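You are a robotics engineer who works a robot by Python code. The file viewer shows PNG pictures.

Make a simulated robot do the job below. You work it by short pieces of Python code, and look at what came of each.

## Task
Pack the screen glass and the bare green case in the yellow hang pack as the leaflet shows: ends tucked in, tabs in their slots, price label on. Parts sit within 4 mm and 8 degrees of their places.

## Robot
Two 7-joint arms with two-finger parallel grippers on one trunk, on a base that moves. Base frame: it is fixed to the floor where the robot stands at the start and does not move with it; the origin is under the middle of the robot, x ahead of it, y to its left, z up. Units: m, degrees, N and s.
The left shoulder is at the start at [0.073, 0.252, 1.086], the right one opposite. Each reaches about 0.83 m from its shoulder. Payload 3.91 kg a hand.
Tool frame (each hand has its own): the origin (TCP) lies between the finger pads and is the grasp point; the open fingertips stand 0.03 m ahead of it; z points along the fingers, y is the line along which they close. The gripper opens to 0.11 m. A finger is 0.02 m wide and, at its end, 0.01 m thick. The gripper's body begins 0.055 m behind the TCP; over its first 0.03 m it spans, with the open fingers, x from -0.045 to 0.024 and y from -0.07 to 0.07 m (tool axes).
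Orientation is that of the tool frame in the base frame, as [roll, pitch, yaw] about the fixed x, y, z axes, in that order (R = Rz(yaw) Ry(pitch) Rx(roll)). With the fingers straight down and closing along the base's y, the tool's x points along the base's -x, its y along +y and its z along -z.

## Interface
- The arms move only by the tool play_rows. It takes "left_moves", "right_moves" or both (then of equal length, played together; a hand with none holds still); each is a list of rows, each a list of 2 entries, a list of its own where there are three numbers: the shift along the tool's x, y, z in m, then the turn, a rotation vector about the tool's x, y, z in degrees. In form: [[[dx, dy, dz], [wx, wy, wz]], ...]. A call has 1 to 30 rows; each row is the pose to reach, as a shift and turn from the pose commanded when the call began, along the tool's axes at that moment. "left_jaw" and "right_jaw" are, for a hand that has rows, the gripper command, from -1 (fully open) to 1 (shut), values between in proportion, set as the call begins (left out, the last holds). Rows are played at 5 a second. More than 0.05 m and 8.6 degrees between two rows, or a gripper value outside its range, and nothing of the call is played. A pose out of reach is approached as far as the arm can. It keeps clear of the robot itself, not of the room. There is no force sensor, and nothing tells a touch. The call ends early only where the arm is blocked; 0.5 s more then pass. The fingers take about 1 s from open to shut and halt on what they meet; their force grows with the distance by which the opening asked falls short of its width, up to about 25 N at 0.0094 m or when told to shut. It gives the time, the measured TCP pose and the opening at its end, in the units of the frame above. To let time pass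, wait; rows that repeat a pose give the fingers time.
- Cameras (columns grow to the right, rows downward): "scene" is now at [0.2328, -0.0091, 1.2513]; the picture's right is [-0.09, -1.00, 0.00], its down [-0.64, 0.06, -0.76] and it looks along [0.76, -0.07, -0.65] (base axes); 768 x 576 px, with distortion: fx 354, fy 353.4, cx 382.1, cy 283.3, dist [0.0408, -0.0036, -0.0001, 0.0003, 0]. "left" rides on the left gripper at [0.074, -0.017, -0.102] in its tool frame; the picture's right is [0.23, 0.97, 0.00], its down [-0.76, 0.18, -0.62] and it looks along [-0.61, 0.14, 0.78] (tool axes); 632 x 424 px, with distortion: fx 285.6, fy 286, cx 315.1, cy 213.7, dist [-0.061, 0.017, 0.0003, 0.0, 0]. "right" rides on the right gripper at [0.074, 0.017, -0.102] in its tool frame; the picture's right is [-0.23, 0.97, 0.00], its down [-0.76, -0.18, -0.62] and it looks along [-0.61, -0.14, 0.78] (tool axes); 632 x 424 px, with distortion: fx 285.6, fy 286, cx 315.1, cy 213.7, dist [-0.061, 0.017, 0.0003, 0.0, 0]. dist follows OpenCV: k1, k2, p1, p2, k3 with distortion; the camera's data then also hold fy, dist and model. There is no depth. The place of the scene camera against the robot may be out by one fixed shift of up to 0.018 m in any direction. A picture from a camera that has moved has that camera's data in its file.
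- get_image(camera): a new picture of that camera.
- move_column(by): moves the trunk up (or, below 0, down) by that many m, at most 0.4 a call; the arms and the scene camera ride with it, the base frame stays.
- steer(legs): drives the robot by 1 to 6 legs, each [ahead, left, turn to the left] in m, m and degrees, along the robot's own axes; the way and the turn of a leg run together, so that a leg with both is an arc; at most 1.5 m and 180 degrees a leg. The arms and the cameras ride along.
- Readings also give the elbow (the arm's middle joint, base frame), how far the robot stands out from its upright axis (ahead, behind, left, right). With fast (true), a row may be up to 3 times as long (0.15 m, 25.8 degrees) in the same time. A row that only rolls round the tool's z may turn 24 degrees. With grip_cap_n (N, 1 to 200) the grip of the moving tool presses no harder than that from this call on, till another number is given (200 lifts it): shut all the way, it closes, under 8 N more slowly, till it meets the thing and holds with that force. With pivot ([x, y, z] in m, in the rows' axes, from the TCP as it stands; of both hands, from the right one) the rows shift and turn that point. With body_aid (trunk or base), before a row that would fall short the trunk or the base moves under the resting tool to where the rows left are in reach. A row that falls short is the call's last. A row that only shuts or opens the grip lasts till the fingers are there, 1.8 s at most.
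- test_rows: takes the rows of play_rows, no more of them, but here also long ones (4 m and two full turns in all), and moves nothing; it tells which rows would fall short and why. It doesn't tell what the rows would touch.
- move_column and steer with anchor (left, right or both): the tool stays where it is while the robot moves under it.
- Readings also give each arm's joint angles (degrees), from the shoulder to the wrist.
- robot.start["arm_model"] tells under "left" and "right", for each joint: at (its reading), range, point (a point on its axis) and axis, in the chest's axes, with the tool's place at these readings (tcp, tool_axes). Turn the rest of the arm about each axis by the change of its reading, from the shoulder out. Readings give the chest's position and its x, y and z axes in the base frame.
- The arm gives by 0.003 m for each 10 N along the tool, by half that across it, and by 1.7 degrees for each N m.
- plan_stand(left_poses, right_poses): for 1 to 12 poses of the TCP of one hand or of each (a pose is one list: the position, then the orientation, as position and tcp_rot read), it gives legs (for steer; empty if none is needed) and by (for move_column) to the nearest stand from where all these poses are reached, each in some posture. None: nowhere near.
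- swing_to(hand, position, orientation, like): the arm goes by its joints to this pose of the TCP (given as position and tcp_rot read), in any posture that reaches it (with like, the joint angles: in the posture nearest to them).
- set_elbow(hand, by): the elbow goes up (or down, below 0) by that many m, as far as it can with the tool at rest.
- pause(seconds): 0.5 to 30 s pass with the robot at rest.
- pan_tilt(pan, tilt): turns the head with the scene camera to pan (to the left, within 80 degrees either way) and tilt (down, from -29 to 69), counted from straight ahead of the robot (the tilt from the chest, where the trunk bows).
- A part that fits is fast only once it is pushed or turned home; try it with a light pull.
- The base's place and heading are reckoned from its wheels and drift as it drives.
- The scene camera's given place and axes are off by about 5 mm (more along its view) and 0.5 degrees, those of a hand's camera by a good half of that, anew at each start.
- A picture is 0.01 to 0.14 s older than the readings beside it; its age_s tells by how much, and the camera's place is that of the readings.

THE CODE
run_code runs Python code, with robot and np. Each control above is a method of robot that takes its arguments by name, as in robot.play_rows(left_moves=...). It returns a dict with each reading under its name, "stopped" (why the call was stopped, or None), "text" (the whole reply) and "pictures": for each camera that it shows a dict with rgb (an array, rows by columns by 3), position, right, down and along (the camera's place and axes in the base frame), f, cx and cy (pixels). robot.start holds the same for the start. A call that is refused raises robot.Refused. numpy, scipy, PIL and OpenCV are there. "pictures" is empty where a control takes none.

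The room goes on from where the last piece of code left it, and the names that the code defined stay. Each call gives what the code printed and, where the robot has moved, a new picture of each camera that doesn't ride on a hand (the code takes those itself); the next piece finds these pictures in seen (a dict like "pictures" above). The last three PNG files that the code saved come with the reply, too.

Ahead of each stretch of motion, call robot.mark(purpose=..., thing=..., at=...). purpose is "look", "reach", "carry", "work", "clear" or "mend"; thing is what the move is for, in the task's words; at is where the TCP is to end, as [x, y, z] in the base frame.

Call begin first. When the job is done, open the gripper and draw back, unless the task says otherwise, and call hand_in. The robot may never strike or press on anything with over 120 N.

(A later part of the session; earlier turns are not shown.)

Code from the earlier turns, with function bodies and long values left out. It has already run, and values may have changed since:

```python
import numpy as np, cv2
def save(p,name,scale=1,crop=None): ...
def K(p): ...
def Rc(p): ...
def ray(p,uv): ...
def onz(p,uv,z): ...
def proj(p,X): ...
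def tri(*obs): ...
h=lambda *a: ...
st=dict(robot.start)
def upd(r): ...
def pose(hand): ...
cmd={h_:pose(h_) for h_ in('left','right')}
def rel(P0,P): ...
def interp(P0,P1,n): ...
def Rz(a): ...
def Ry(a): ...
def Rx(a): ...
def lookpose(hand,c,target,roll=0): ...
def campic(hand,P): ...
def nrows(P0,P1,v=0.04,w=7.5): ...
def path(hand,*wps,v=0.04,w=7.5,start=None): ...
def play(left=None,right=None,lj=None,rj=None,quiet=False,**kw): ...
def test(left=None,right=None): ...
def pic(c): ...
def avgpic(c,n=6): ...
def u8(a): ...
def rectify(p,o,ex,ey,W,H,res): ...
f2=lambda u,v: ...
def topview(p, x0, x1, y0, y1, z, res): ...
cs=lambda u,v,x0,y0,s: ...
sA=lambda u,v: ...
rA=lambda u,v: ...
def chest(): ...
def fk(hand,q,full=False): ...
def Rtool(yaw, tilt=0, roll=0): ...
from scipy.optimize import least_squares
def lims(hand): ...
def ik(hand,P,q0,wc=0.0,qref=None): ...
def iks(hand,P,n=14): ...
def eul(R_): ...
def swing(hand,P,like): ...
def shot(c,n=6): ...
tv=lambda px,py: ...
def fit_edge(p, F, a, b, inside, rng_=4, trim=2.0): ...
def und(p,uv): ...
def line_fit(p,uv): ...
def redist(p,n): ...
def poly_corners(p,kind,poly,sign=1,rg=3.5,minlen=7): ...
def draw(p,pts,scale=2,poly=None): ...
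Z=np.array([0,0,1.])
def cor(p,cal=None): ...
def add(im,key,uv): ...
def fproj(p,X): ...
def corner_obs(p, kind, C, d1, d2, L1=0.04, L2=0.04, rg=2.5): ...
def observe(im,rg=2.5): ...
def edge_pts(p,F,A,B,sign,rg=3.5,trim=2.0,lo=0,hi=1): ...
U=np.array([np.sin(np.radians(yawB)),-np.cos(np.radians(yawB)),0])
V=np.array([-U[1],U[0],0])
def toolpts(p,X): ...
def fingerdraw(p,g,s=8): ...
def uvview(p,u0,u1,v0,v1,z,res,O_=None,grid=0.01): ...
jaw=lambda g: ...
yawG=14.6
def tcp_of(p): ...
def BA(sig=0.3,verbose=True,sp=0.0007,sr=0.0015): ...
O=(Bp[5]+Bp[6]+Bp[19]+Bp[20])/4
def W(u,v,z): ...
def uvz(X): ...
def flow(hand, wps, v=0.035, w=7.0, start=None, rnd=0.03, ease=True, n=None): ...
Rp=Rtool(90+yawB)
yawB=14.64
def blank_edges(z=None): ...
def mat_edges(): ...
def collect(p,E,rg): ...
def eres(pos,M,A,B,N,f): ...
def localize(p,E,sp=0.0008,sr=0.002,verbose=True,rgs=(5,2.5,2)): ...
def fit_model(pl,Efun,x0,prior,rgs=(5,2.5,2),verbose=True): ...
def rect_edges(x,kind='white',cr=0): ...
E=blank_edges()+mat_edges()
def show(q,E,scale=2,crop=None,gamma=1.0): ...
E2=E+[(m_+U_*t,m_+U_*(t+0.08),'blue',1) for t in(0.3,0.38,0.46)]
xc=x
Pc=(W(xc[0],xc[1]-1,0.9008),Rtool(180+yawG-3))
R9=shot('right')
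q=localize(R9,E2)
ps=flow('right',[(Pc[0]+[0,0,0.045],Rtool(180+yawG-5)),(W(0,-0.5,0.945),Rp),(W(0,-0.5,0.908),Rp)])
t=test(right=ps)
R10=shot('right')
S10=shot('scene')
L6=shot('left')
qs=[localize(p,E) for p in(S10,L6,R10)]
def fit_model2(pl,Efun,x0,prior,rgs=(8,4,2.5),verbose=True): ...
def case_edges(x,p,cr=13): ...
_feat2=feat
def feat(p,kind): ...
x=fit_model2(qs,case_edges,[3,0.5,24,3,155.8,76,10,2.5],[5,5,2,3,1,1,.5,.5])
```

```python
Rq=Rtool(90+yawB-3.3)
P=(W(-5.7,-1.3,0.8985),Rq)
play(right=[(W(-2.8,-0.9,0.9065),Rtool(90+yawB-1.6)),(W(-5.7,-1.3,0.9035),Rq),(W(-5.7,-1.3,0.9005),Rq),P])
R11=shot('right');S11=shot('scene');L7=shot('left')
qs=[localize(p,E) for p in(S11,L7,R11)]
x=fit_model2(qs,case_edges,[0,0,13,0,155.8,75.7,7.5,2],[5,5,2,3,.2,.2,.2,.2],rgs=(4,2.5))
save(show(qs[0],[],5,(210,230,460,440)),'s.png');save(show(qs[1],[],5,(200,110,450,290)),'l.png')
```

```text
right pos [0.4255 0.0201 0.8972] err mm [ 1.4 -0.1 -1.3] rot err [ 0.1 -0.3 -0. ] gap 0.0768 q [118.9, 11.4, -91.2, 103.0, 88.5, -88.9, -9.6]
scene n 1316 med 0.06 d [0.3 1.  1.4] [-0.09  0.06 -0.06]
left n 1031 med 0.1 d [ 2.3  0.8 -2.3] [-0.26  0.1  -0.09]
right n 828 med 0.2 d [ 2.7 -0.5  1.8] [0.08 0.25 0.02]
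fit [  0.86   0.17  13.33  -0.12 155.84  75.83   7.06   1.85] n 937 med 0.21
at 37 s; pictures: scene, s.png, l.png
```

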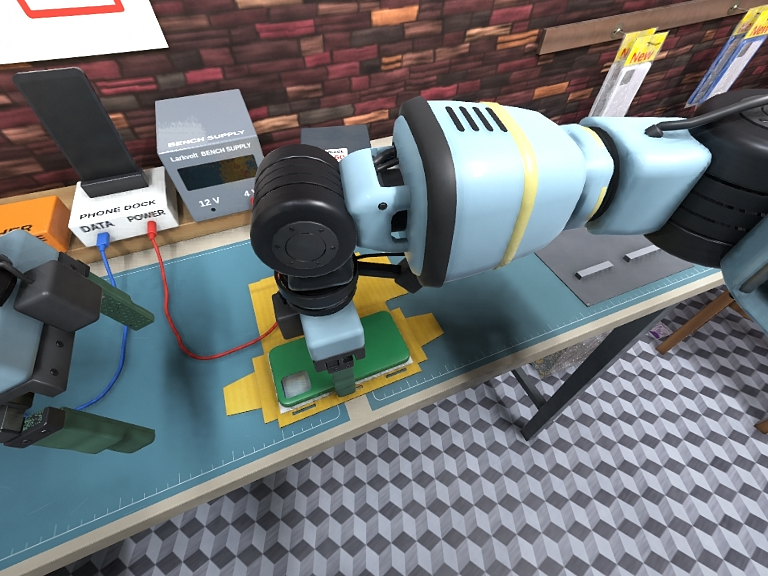

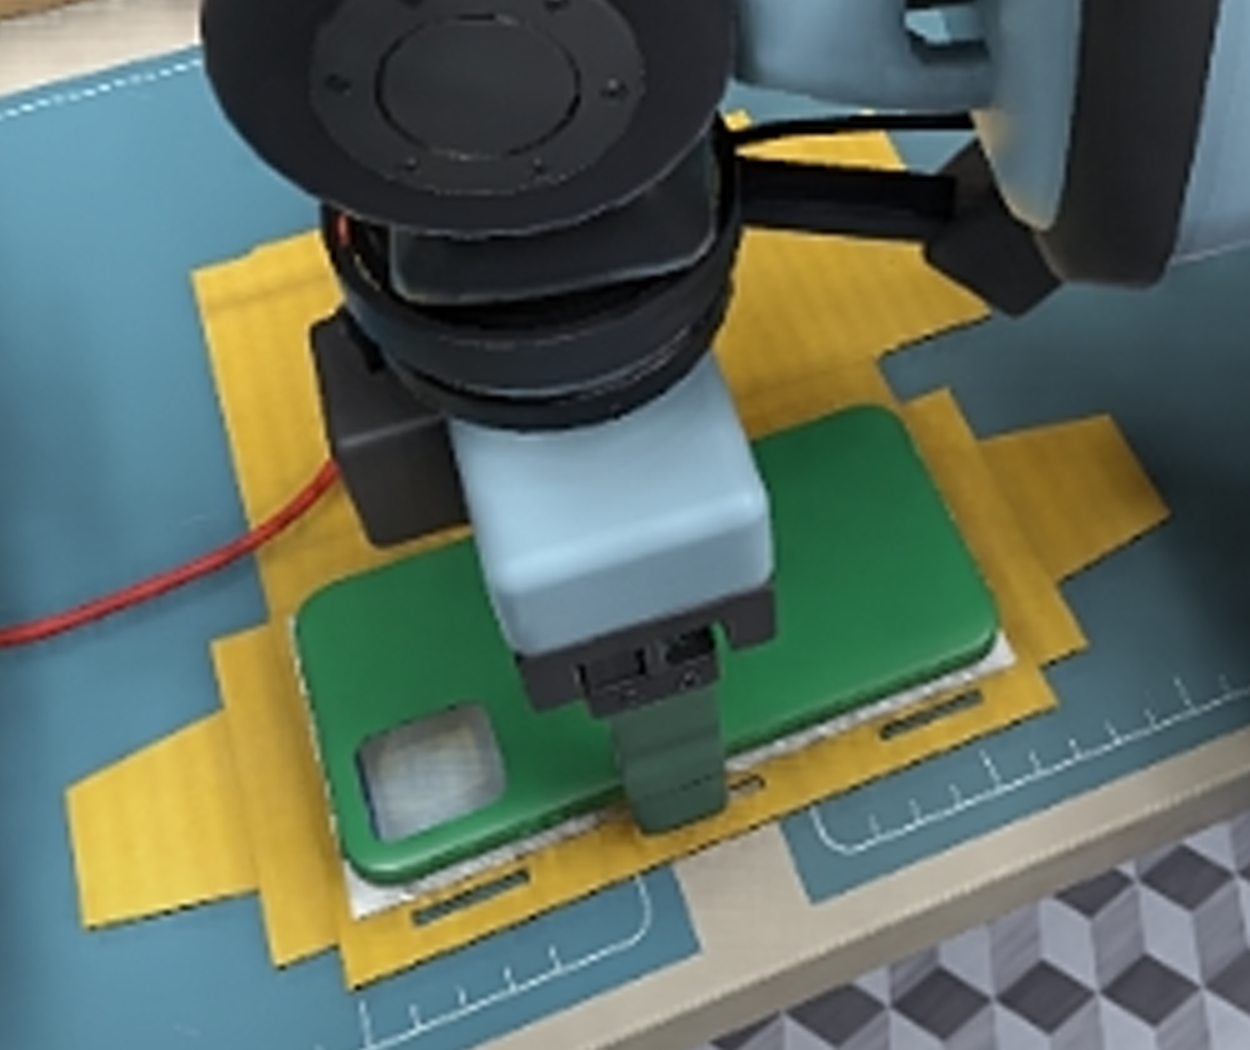

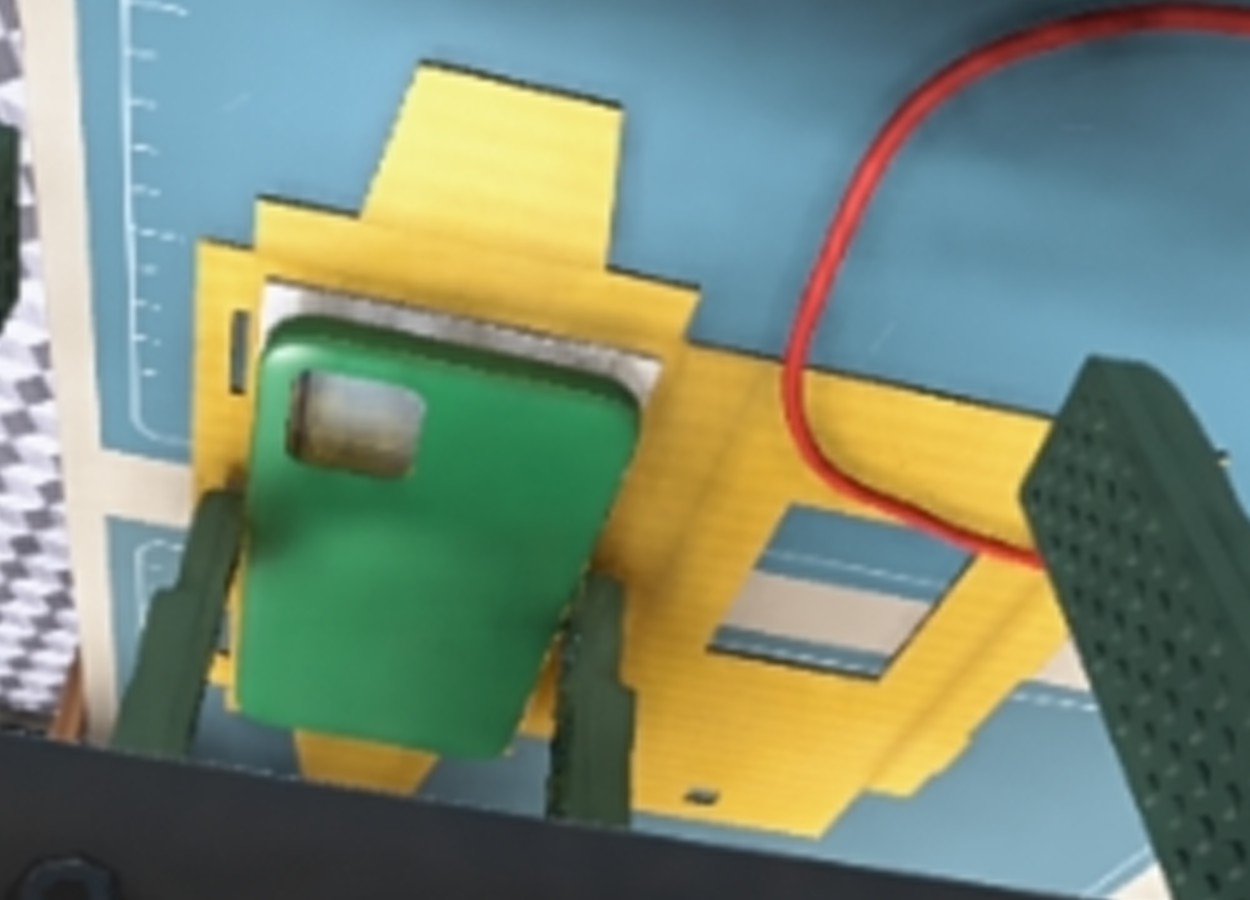

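```python
play(right=[(W(-6.4,-1.4,0.8972),Rq)])
robot.mark(purpose='clear',thing='green case',at=W(-6.4,-1.4,0.92).tolist())
play(rj=jaw(0.085))
RL=Rtool(-90+yawB)
PLp=(W(-134,0,0.908),RL)
psL=flow('left',[(W(-138,0,0.93),Rtool(-90+yawB,3)),PLp],v=0.025)
psR=flow('right',[(W(-6.4,-1.4,0.918),Rq),(W(45,0,0.918),Rp)],v=0.02,n=len(psL),rnd=0.01)
t=test(psL,psR);print(len(psL),t); assert t.startswith('every')
robot.mark(purpose='reach',thing='left end of the hang pack',at=W(-134,0,0.89).tolist())
play(psL,psR,lj=jaw(0.048))
R12=shot('right');S12=shot('scene');L8=shot('left')
qs=[localize(p,E) for p in(S12,L8,R12)]
x=fit_model2(qs,case_edges,[0,0,12,0,155.8,75.7,7.2,2],[5,5,2,3,.2,.2,.2,.2],rgs=(4,2.5))
save(show(qs[1],E),'l.png')
```

```text
right pos [0.4252 0.0215 0.8959] err mm [ 1.4  0.6 -1.3] rot err [ 0.1 -0.3 -0. ] gap 0.0767 q [118.8, 11.2, -91.3, 103.0, 88.4, -88.8, -9.4]
6 every row is in reach
left pos [0.3929 0.1448 0.9077] err mm [-0.   0.1 -0.3] rot err [0.2 0.1 0.1] gap 0.0479 q [113.5, 41.0, -83.9, 127.2, 87.5, -94.5, 10.5]
right pos [ 0.4384 -0.0282  0.9173] err mm [ 0.2  0.3 -0.7] rot err [ 0.2 -0.6 -0.1] gap 0.0847 q [119.8, 19.6, -89.1, 107.2, 90.0, -90.6, -16.9]
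scene n 1392 med 0.06 d [0.5 0.5 1.3] [-0.04  0.08 -0.03]
left n 660 med 0.16 d [ 1.9  1.8 -0.6] [-0.06  0.19 -0.18]
right n 1303 med 0.24 d [ 1.9 -1.9  0.9] [0.15 0.2  0.07]
fit [ -0.92  -0.4   11.49  -0.06 154.9   74.56   7.17   0.68] n 663 med 0.16
at 40 s; pictures: scene, l.png
```

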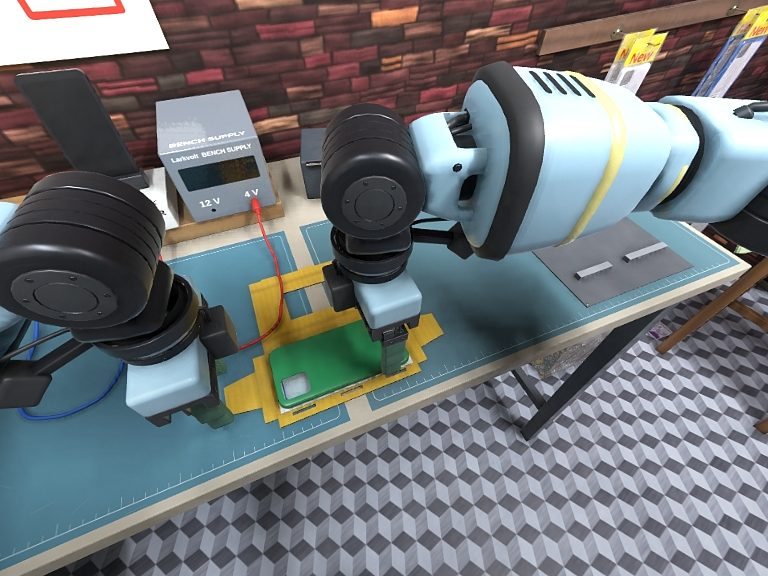

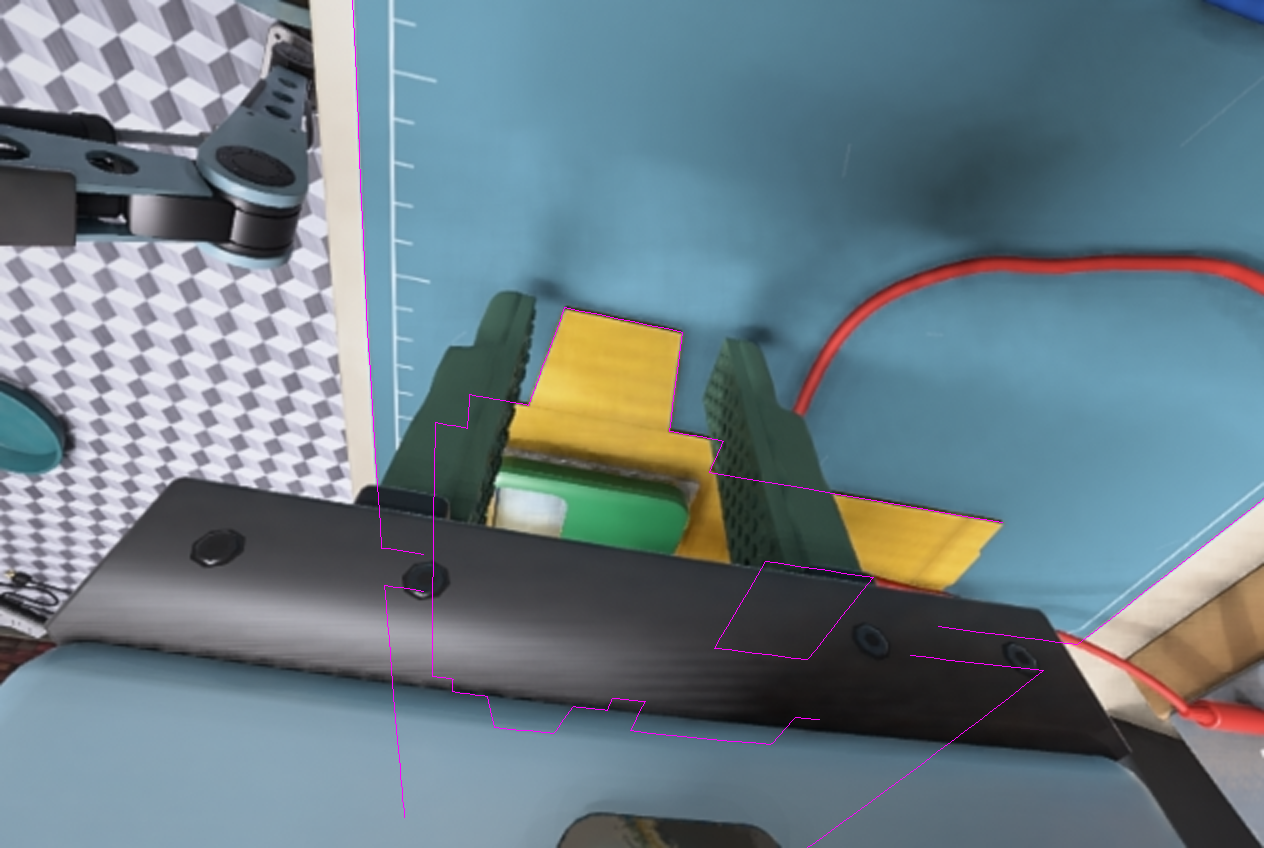

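```python
q=qs[1]
save(show(q,[],8,(230,130,400,230),0.7),'l.png')
print(uvz(onz(q,[h(535,295),h(726,338),h(704,396)],0.878)))
```

```text
[[-143.2  -24.4   16.3]
 [-142.4   25.2   16.3]
 [-123.6   25.2   16.3]]
at 40 s; pictures: l.png
```

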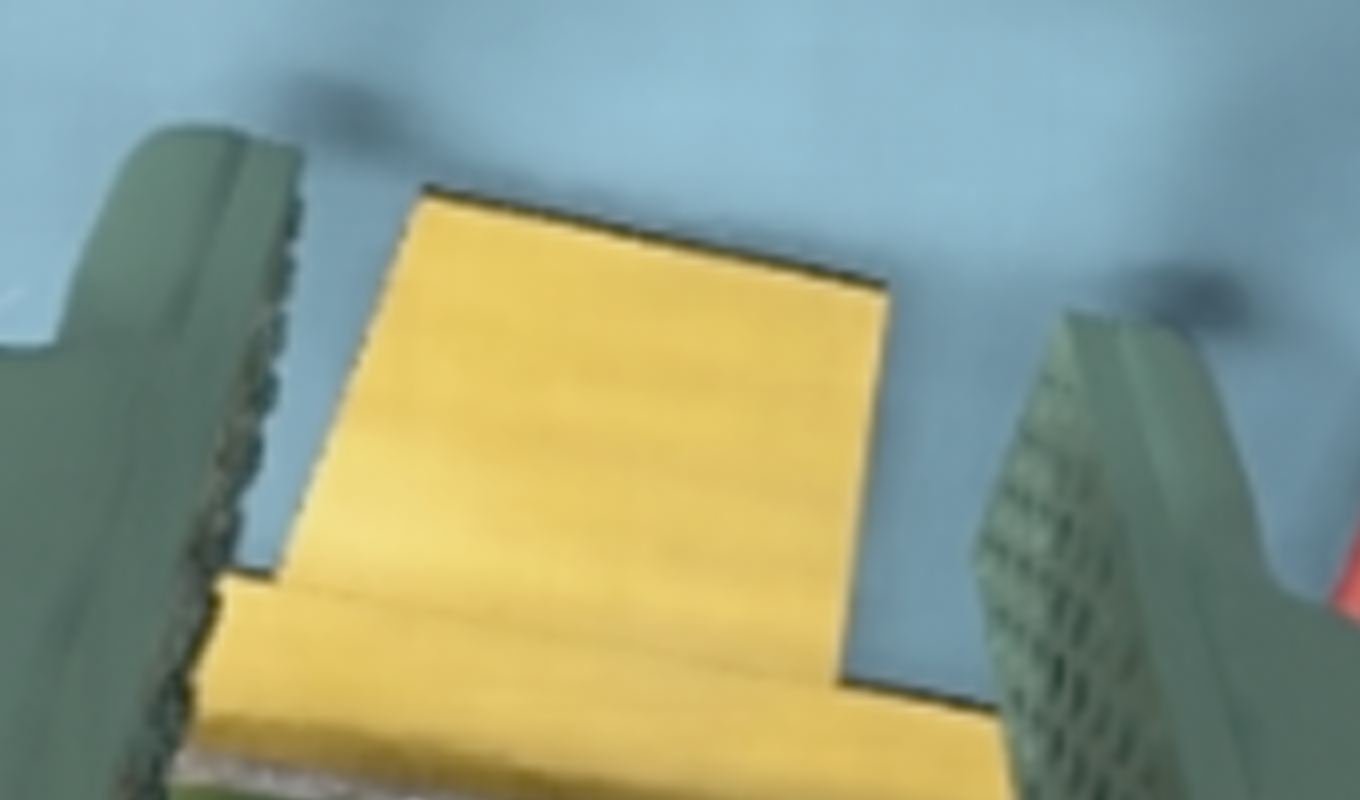

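```python
PLd=(W(-133.5,-0.3,0.8893),RL); PRh=(W(45,0,0.9022),Rp)
psL=[(W(-133.5,-0.3,z),RL) for z in(0.902,0.896,0.892,0.8903,0.8893)]
psR=[(W(45,0,z),Rp) for z in(0.916,0.912,0.907,0.904,0.9022)]
play(psL,psR,rj=jaw(0.045))
L9=shot('left'); q9=localize(L9,E)
print(uvz(q9['position'])-uvz(qs[1]['position']))
play(lj=jaw(0.0335)); print(st['left_finger_gap'])
L10=shot('left'); q10=localize(L10,E)
save(np.vstack([show(q,[],7,(230,130,400,220),0.7) for q in(q9,q10)]),'l.png')
```

```text
left pos [0.3935 0.1434 0.8899] err mm [ 0.7 -0.7  0.6] rot err [0.1 0.  0.1] gap 0.0478 q [111.6, 40.9, -85.1, 127.0, 84.8, -93.3, 10.4]
right pos [ 0.4393 -0.0289  0.9042] err mm [ 1.1 -0.4  2. ] rot err [-0.2 -0.3 -0.1] gap 0.0444 q [119.3, 19.2, -90.9, 106.7, 89.1, -89.4, -17.0]
left n 668 med 0.17 d [ 0.9  2.1 -0.4] [ 0.05  0.05 -0.3 ]
[  0.8  -0.5 -17.2]
0.0365
left n 661 med 0.19 d [1.3 1.9 0.3] [ 0.19  0.15 -0.36]
at 42 s; pictures: scene, l.png
```

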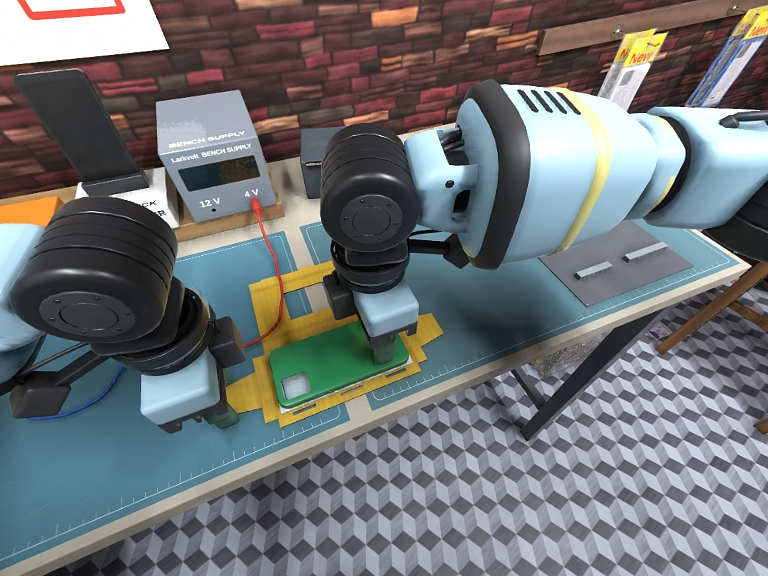

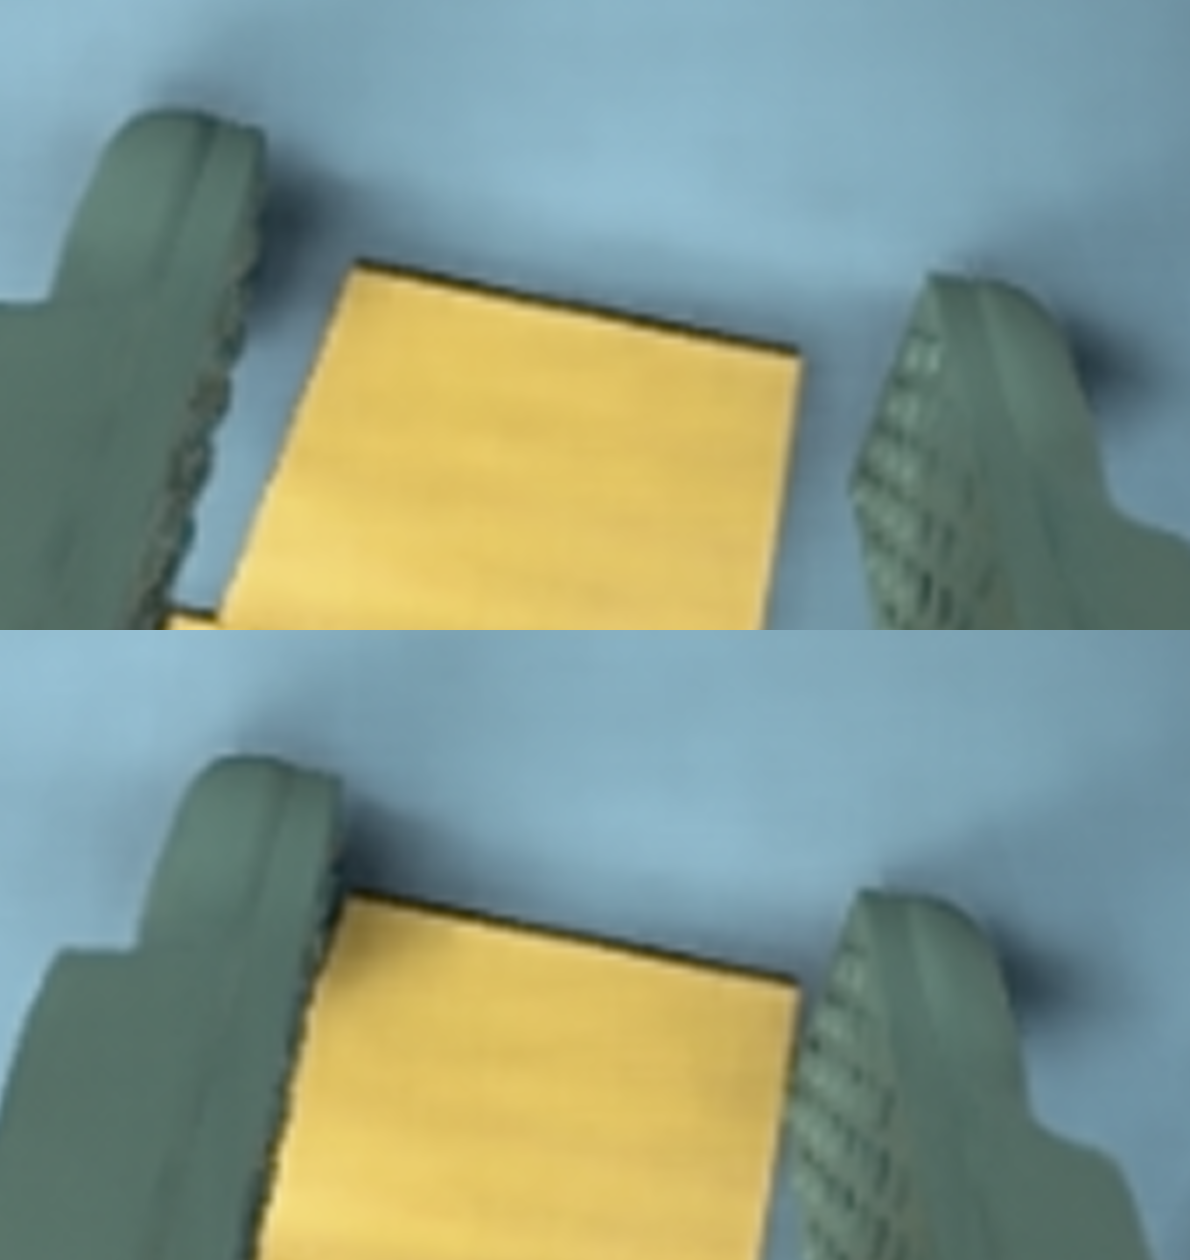

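```python
ZC=0.8905   # TCP height with the fingertips on the mat
def pinchpose(side,u,z,tilt=0,v=0,R0_=None):
    # u,z (mm): the finger's inner tip corner, u counted outward from the centre, z above the mat
    R_=Rtool((-90 if side<0 else 90)+yawB,tilt)
    X=W(side*u,v,ZC-0.03+z/1000)
    return X-R_@np.array([-0.01,0,0.03]),R_
def arc(side,th,r,tilt=0,c=(82.7,0),v=0): return pinchpose(side,c[0]+r*np.cos(np.radians(th)),c[1]+r*np.sin(np.radians(th)),tilt,v)
print(uvz(arc(-1,0,40.8)[0]),uvz(cmd['left'][0]))
ps=[arc(-1,th,r,v=-0.3) for th,r in((1,40.8),(5,40.7),(11,40.6),(18,40.5),(26,40.3),(35,40.2),(45,40.1))]
robot.mark(purpose='work',thing='left end of the hang pack',at=ps[-1][0].tolist())
play(left=ps)
L11=shot('left');S13=shot('scene')
save(u8(L11['rgb']),'l.png',4,crop=(180,80,480,300));save(u8(S13['rgb']),'s.png',6,crop=(170,290,380,450))
```

```text
[-133.5    0.    28.8] [-133.5   -0.3   27.6]
left pos [0.3969 0.1319 0.9187] err mm [ 1.  -0.2 -0.2] rot err [0.1 0.  0.1] gap 0.033 q [114.3, 38.4, -82.5, 125.6, 89.0, -95.8, 11.6]
at 44 s; pictures: scene, l.png, s.png
```

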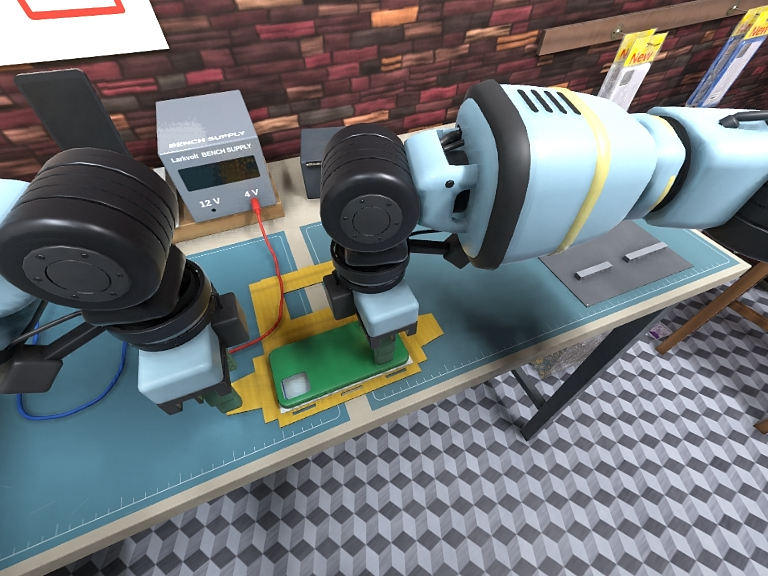

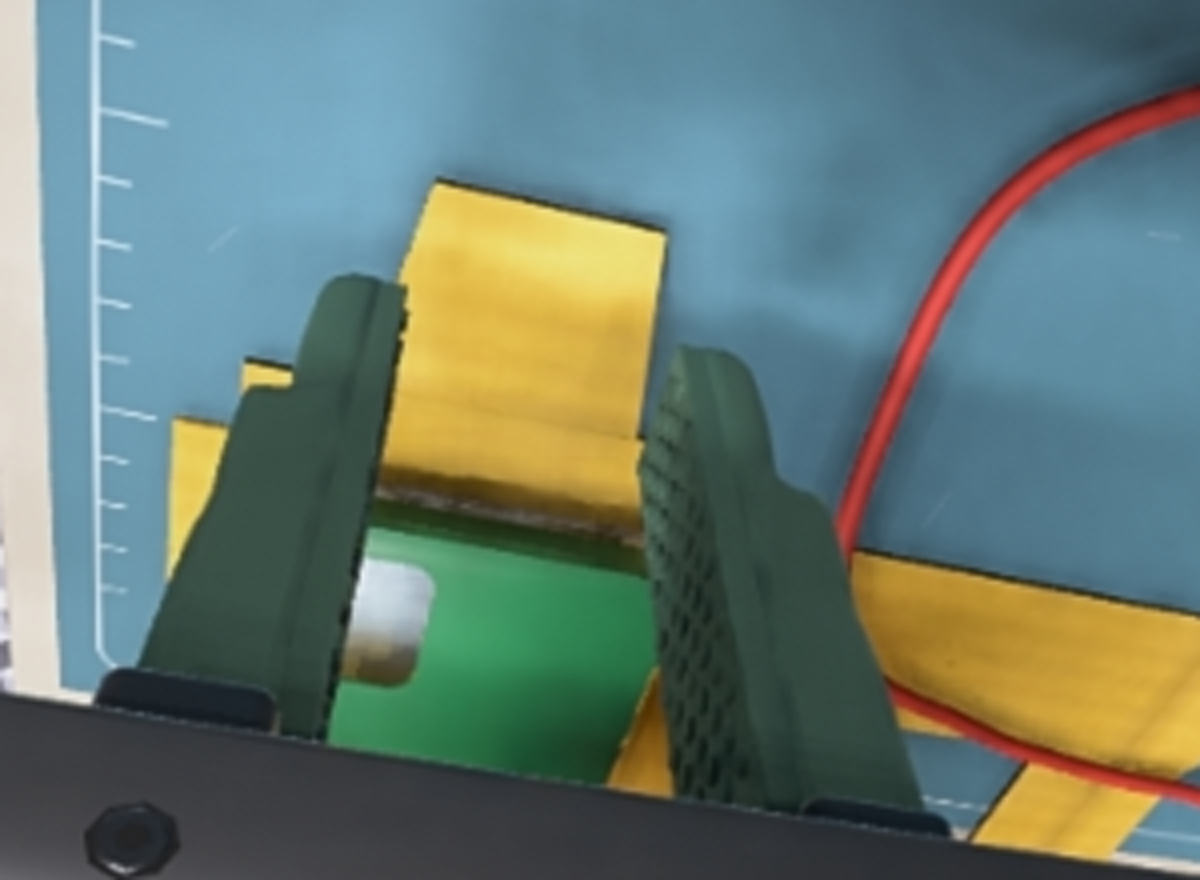

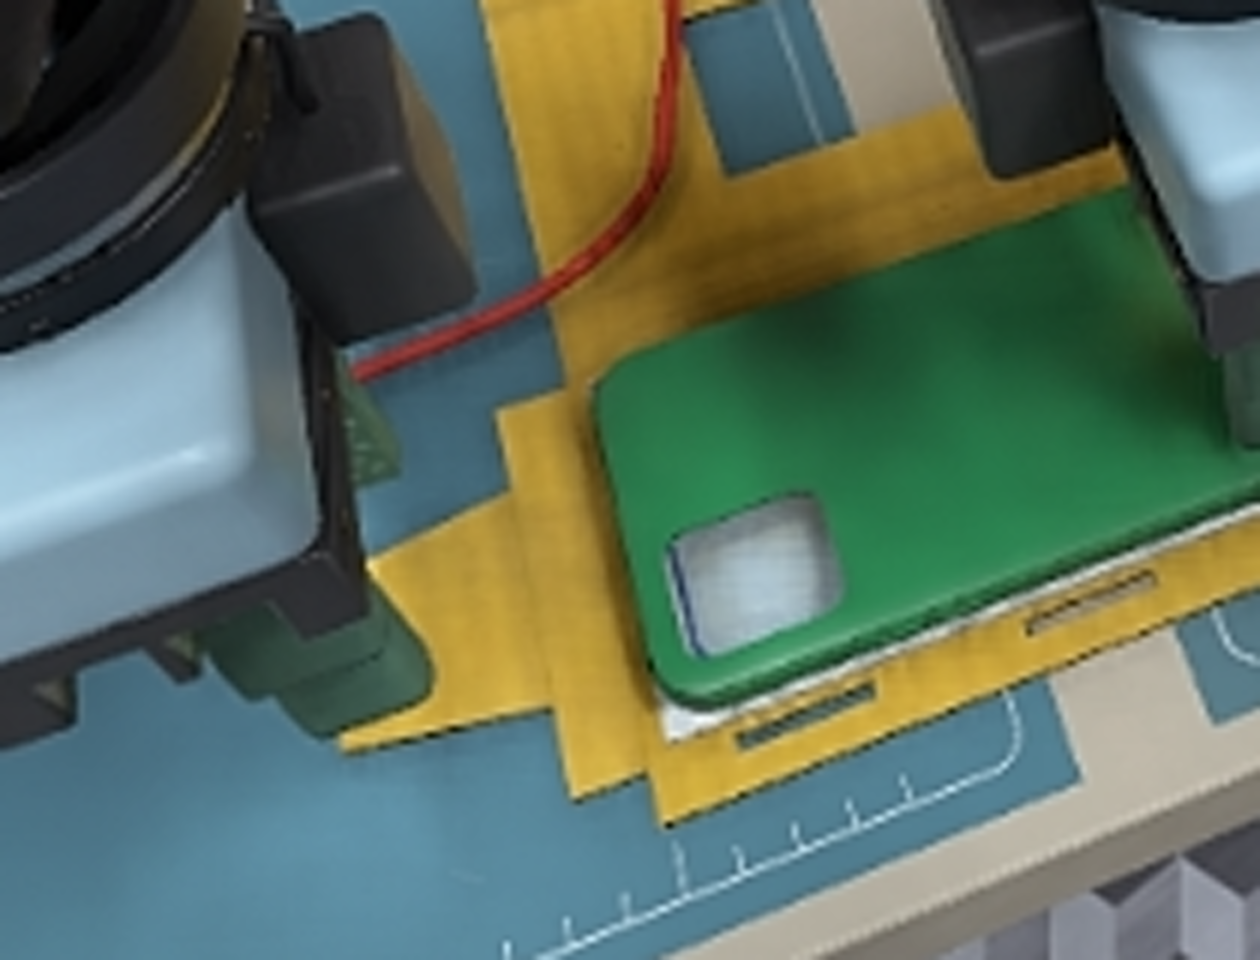

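```python
def chain(side,a1,a2,du=0,dv=0,h1=82.7,zc=-0.75):
    # returns function (s along unfolded, v, face offset) -> world; face +0.75 = inner (top) face
    a1r,a2r=np.radians(a1),np.radians(a1+a2)
    def f(s,v,off=0.75,link=None):
        link=(0 if s<=97.0 else 1) if link is None else link
        if link==0: r=s-h1;u=h1+r*np.cos(a1r)-off*np.sin(a1r);z=zc+r*np.sin(a1r)+off*np.cos(a1r)
        else:
            r=s-97.0;u=h1+(97-h1)*np.cos(a1r)+r*np.cos(a2r)-off*np.sin(a2r);z=zc+(97-h1)*np.sin(a1r)+r*np.sin(a2r)+off*np.cos(a2r)
        return W(side*u+du,v+dv,O[2]+z/1000)
    return f
def flap_edges(side,a1,a2,du=0,dv=0,off=0.75):
    f=chain(side,a1,a2,du,dv)
    pts=[f(83.4,-41.6,off,0),f(97.3,-41.6,off,0),f(97.3,-23.1,off,0),f(133.3,-17.15,off),f(133.3,17.15,off),f(97.3,23.1,off,0),f(97.3,41.6,off,0),f(83.2,41.6,off,0)]
    return [(a,b,'yellow',side) for a,b in zip(pts,pts[1:])]
Enol=[e for e in E if not(e[2]=='yellow' and uvz(e[0])[0]<-83.1 and uvz(e[1])[0]<-83.1 and -45<uvz(e[0])[1]<45)]
qs=[localize(p,Enol) for p in(S13,L11)]
x=fit_model2(qs,lambda x,p:flap_edges(-1,*x),[0,0,0,0],[10,10,1,1],rgs=(5,2.5))
x=fit_model2([localize(p,Enol) for p in(S12,L8)],lambda x,p:flap_edges(-1,*x),[0,0,0,0],[10,10,1,1],rgs=(5,2.5))
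save(show(qs[1],E,4,(180,80,480,300)),'l.png')
```

```text
scene n 1214 med 0.06 d [0.3 0.4 0.8] [-0.02  0.03 -0.03]
left n 661 med 0.1 d [ 1.7  2.2 -1.6] [-0.24  0.18 -0.06]
fit [0.09 1.53 0.39 0.12] n 292 med 0.12
scene n 1249 med 0.06 d [0.3 0.5 1. ] [-0.04  0.05 -0.03]
left n 472 med 0.09 d [ 2.3  1.6 -0.5] [-0.22  0.3  -0.01]
fit [-0.2   0.82  0.61  0.21] n 354 med 0.23
at 44 s; pictures: l.png
```

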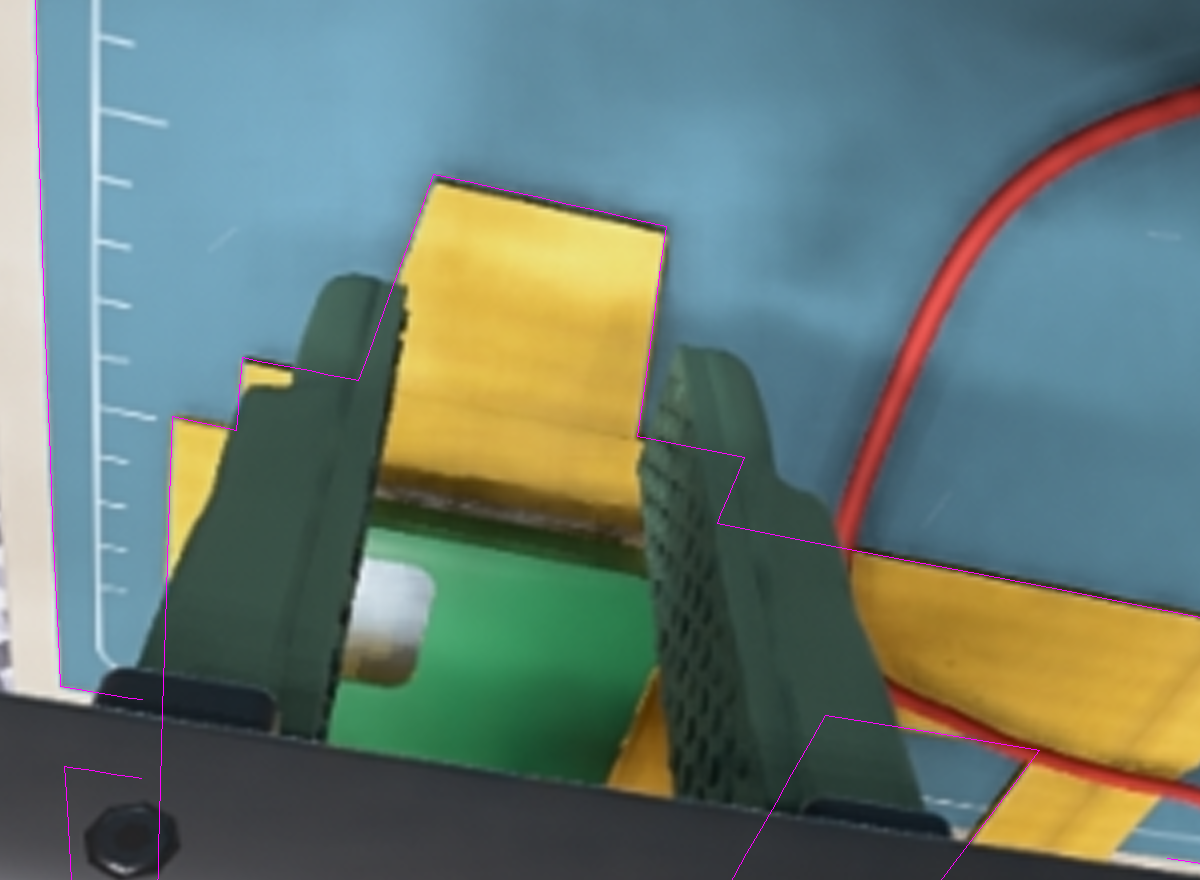

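```python
robot.mark(purpose='mend',thing='left end of the hang pack',at=W(-96,0,0.889).tolist())
Pw=(W(-96.3,-0.3,0.8886),RL)
ps=[(W(-114,-0.3,0.917),RL),(W(-104,-0.3,0.913),RL),(W(-98,-0.3,0.907),RL),(W(-96.3,-0.3,0.901),RL),(W(-96.3,-0.3,0.896),RL),(W(-96.3,-0.3,0.892),RL),(W(-96.3,-0.3,0.89),RL),Pw]
play(left=ps,lj=jaw(0.091))
L12=shot('left'); q12=localize(L12,E); print(uvz(q12['position']),uvz(q9['position']))
play(lj=jaw(0.079)); print(st['left_finger_gap'])
L13=shot('left'); q13=localize(L13,E); print(uvz(q13['position']))
save(np.vstack([show(q,[],5,(180,110,460,230),0.7) for q in(q12,q13)]),'l.png')
```

```text
left pos [0.4019 0.1082 0.8907] err mm [-0.3  0.1  2.1] rot err [0.1 0.  0.1] gap 0.0911 q [112.5, 34.0, -85.9, 122.3, 84.9, -93.2, 12.6]
left n 737 med 0.22 d [ 1.2  1.8 -0.1] [-0.18  0.08 -0.22]
[-170.6  -15.1  128.9] [-207.   -15.1  129.3]
0.0821
left n 713 med 0.26 d [ 1.4  1.7 -0.3] [-0.14  0.09 -0.24]
[-170.4  -15.   128.8]
at 46 s; pictures: scene, l.png
```

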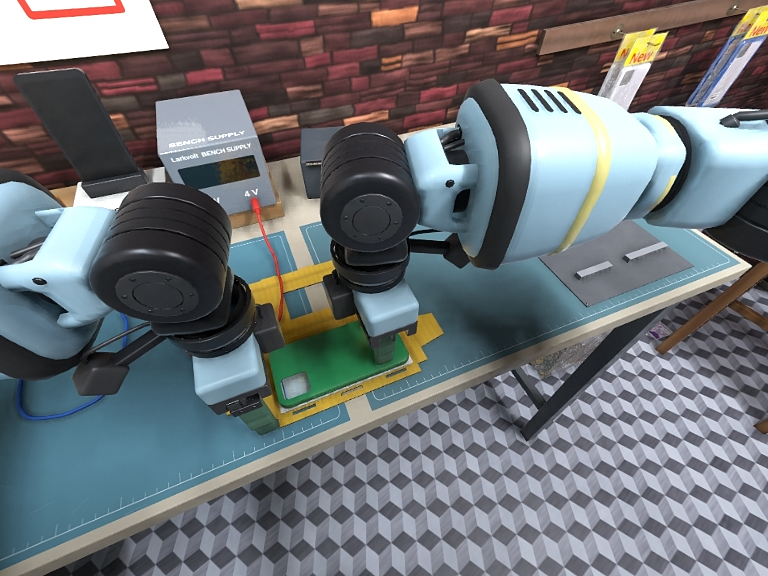

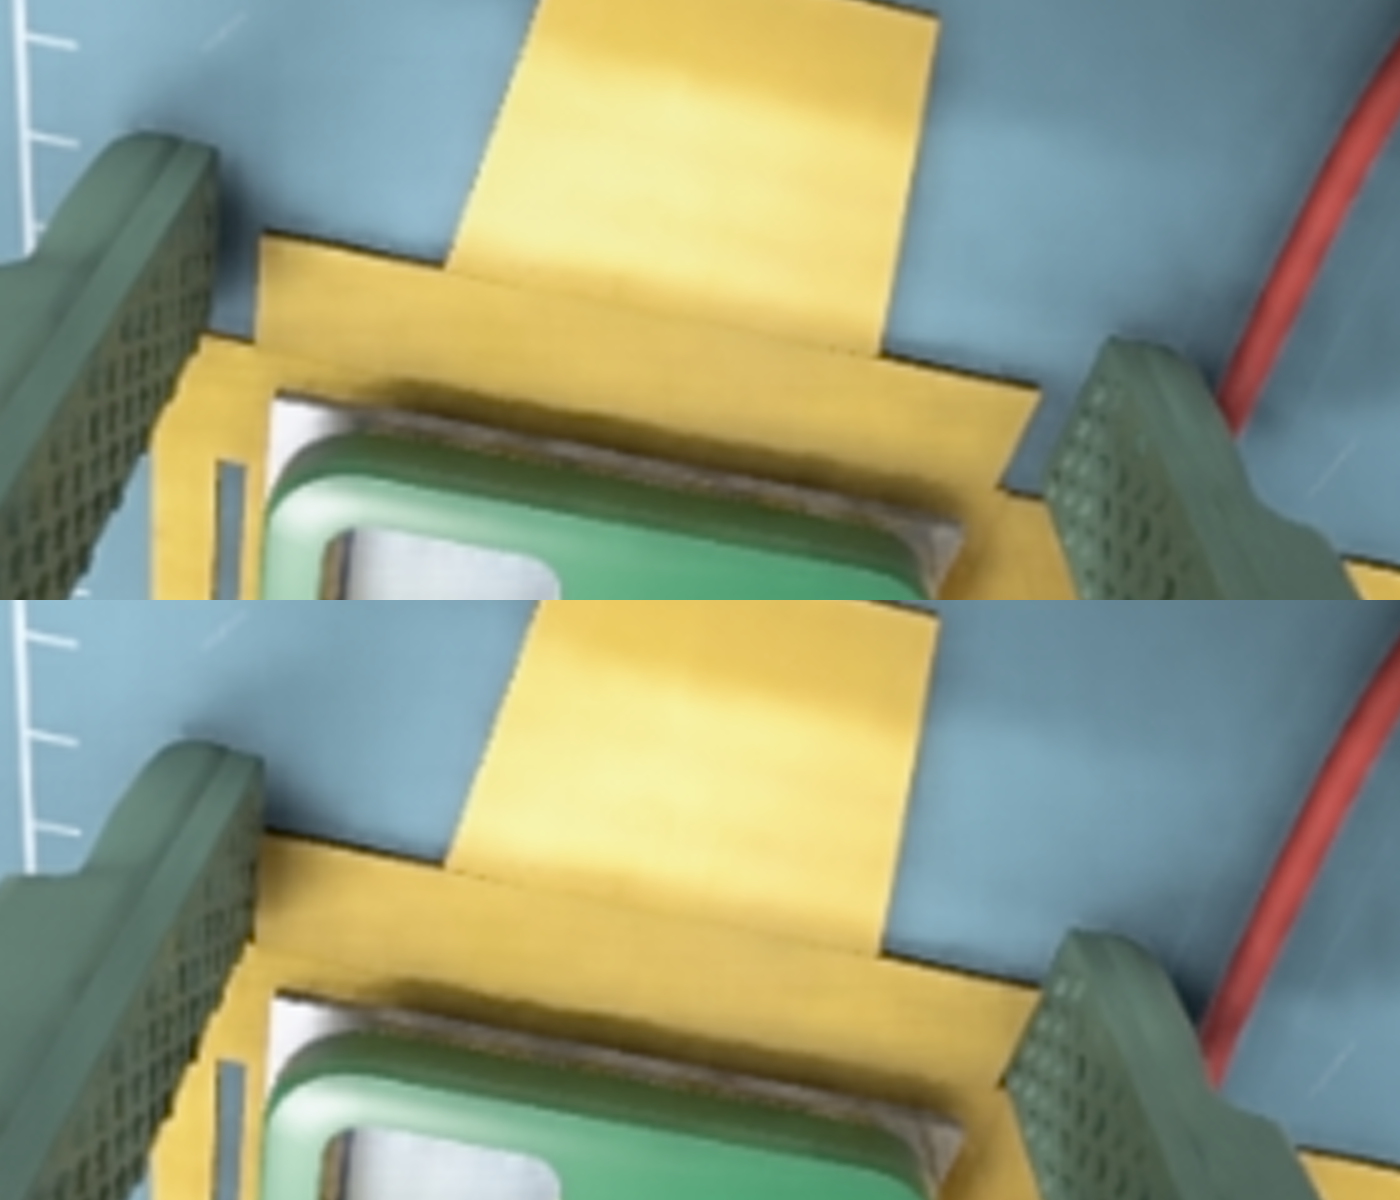

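```python
def wallpose(side,th,r=12.5,u0=96.3,v=-0.3,R_=None):
    t=np.radians(th)
    return (W(side*(u0-r*(1-np.cos(t))),v,ZC+r*np.sin(t)/1000),Rtool((-90 if side<0 else 90)+yawB))
robot.mark(purpose='work',thing='left end of the hang pack',at=wallpose(-1,70)[0].tolist())
play(left=[wallpose(-1,t) for t in(0,6,14)])
def lookflap(side,guess,cams=('scene','left'),ret=False):
    En=[e for e in E if not(e[2]=='yellow' and abs(uvz(e[0])[0])>83.05 and abs(uvz(e[1])[0])>83.05 and -45<uvz(e[0])[1]<45)]
    qs=[localize(shot(c,3),En,verbose=False) for c in cams]
    best=None
    x=fit_model2(qs,lambda x,p:flap_edges(side,*x),list(guess)+[0,0],[20,20,1,1],rgs=(10,5,2.5))
    return qs,x
qs,x=lookflap(-1,(12,0))
save(show(qs[1],flap_edges(-1,*x),4,(170,60,470,260),0.7),'l.png')
```

```text
left pos [0.4016 0.1086 0.8924] err mm [-0.7  0.8 -1.1] rot err [ 0.1 -0.1  0.1] gap 0.0821 q [112.7, 34.0, -85.6, 122.4, 85.3, -93.6, 12.8]
fit [ 5.35 -3.74 -3.25 -0.43] n 329 med 0.22
at 47 s; pictures: scene, l.png
```

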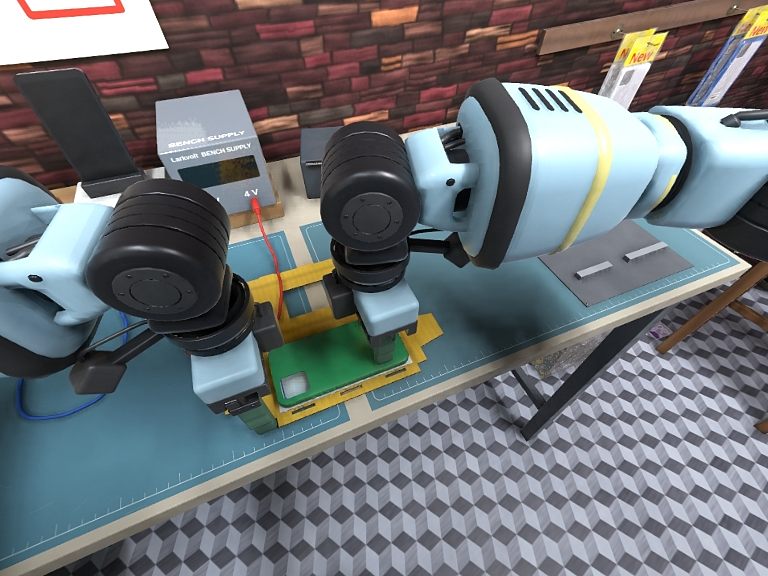

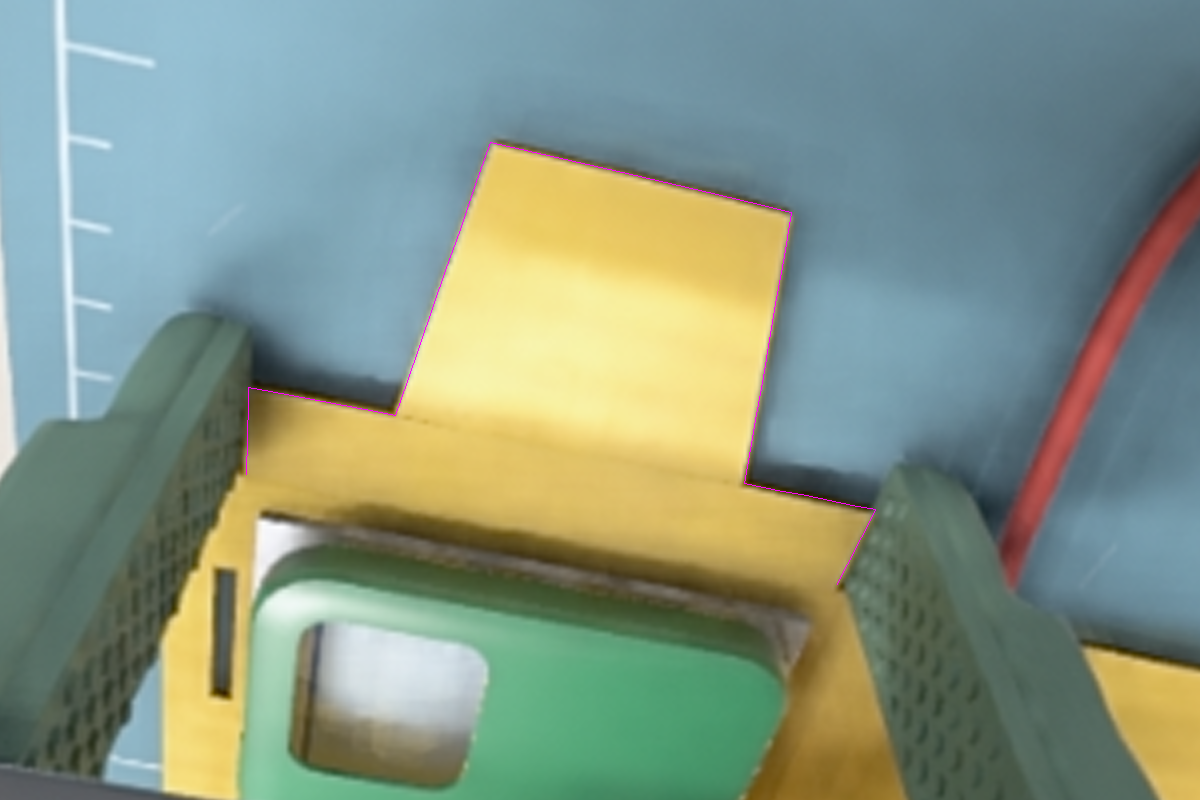

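```python
psR=[(W(45,0,z),Rp) for z in(0.9005,0.8988,0.8972,0.8970,0.8970)]
psL=[wallpose(-1,t) for t in(14,14,15,20,26)]
play(psL,psR,grip_cap_n=6)
qs,x=lookflap(-1,(22,0))
save(show(qs[1],flap_edges(-1,*x),4,(170,60,470,260),0.7),'l.png')
```

```text
left pos [0.4021 0.1078 0.8959] err mm [-0.4  0.9 -0.1] rot err [ 0.1 -0.3  0.1] gap 0.0804 q [113.0, 33.8, -85.4, 122.3, 85.5, -93.8, 12.9]
right pos [ 0.4397 -0.0276  0.9032] err mm [1.5 0.9 6.2] rot err [-0.  -0.2 -0. ] gap 0.0445 q [119.2, 19.2, -90.7, 106.5, 89.2, -89.4, -17.2]
fit [-0.63  2.43  0.16  0.09] n 330 med 0.09
at 50 s; pictures: scene, l.png
```

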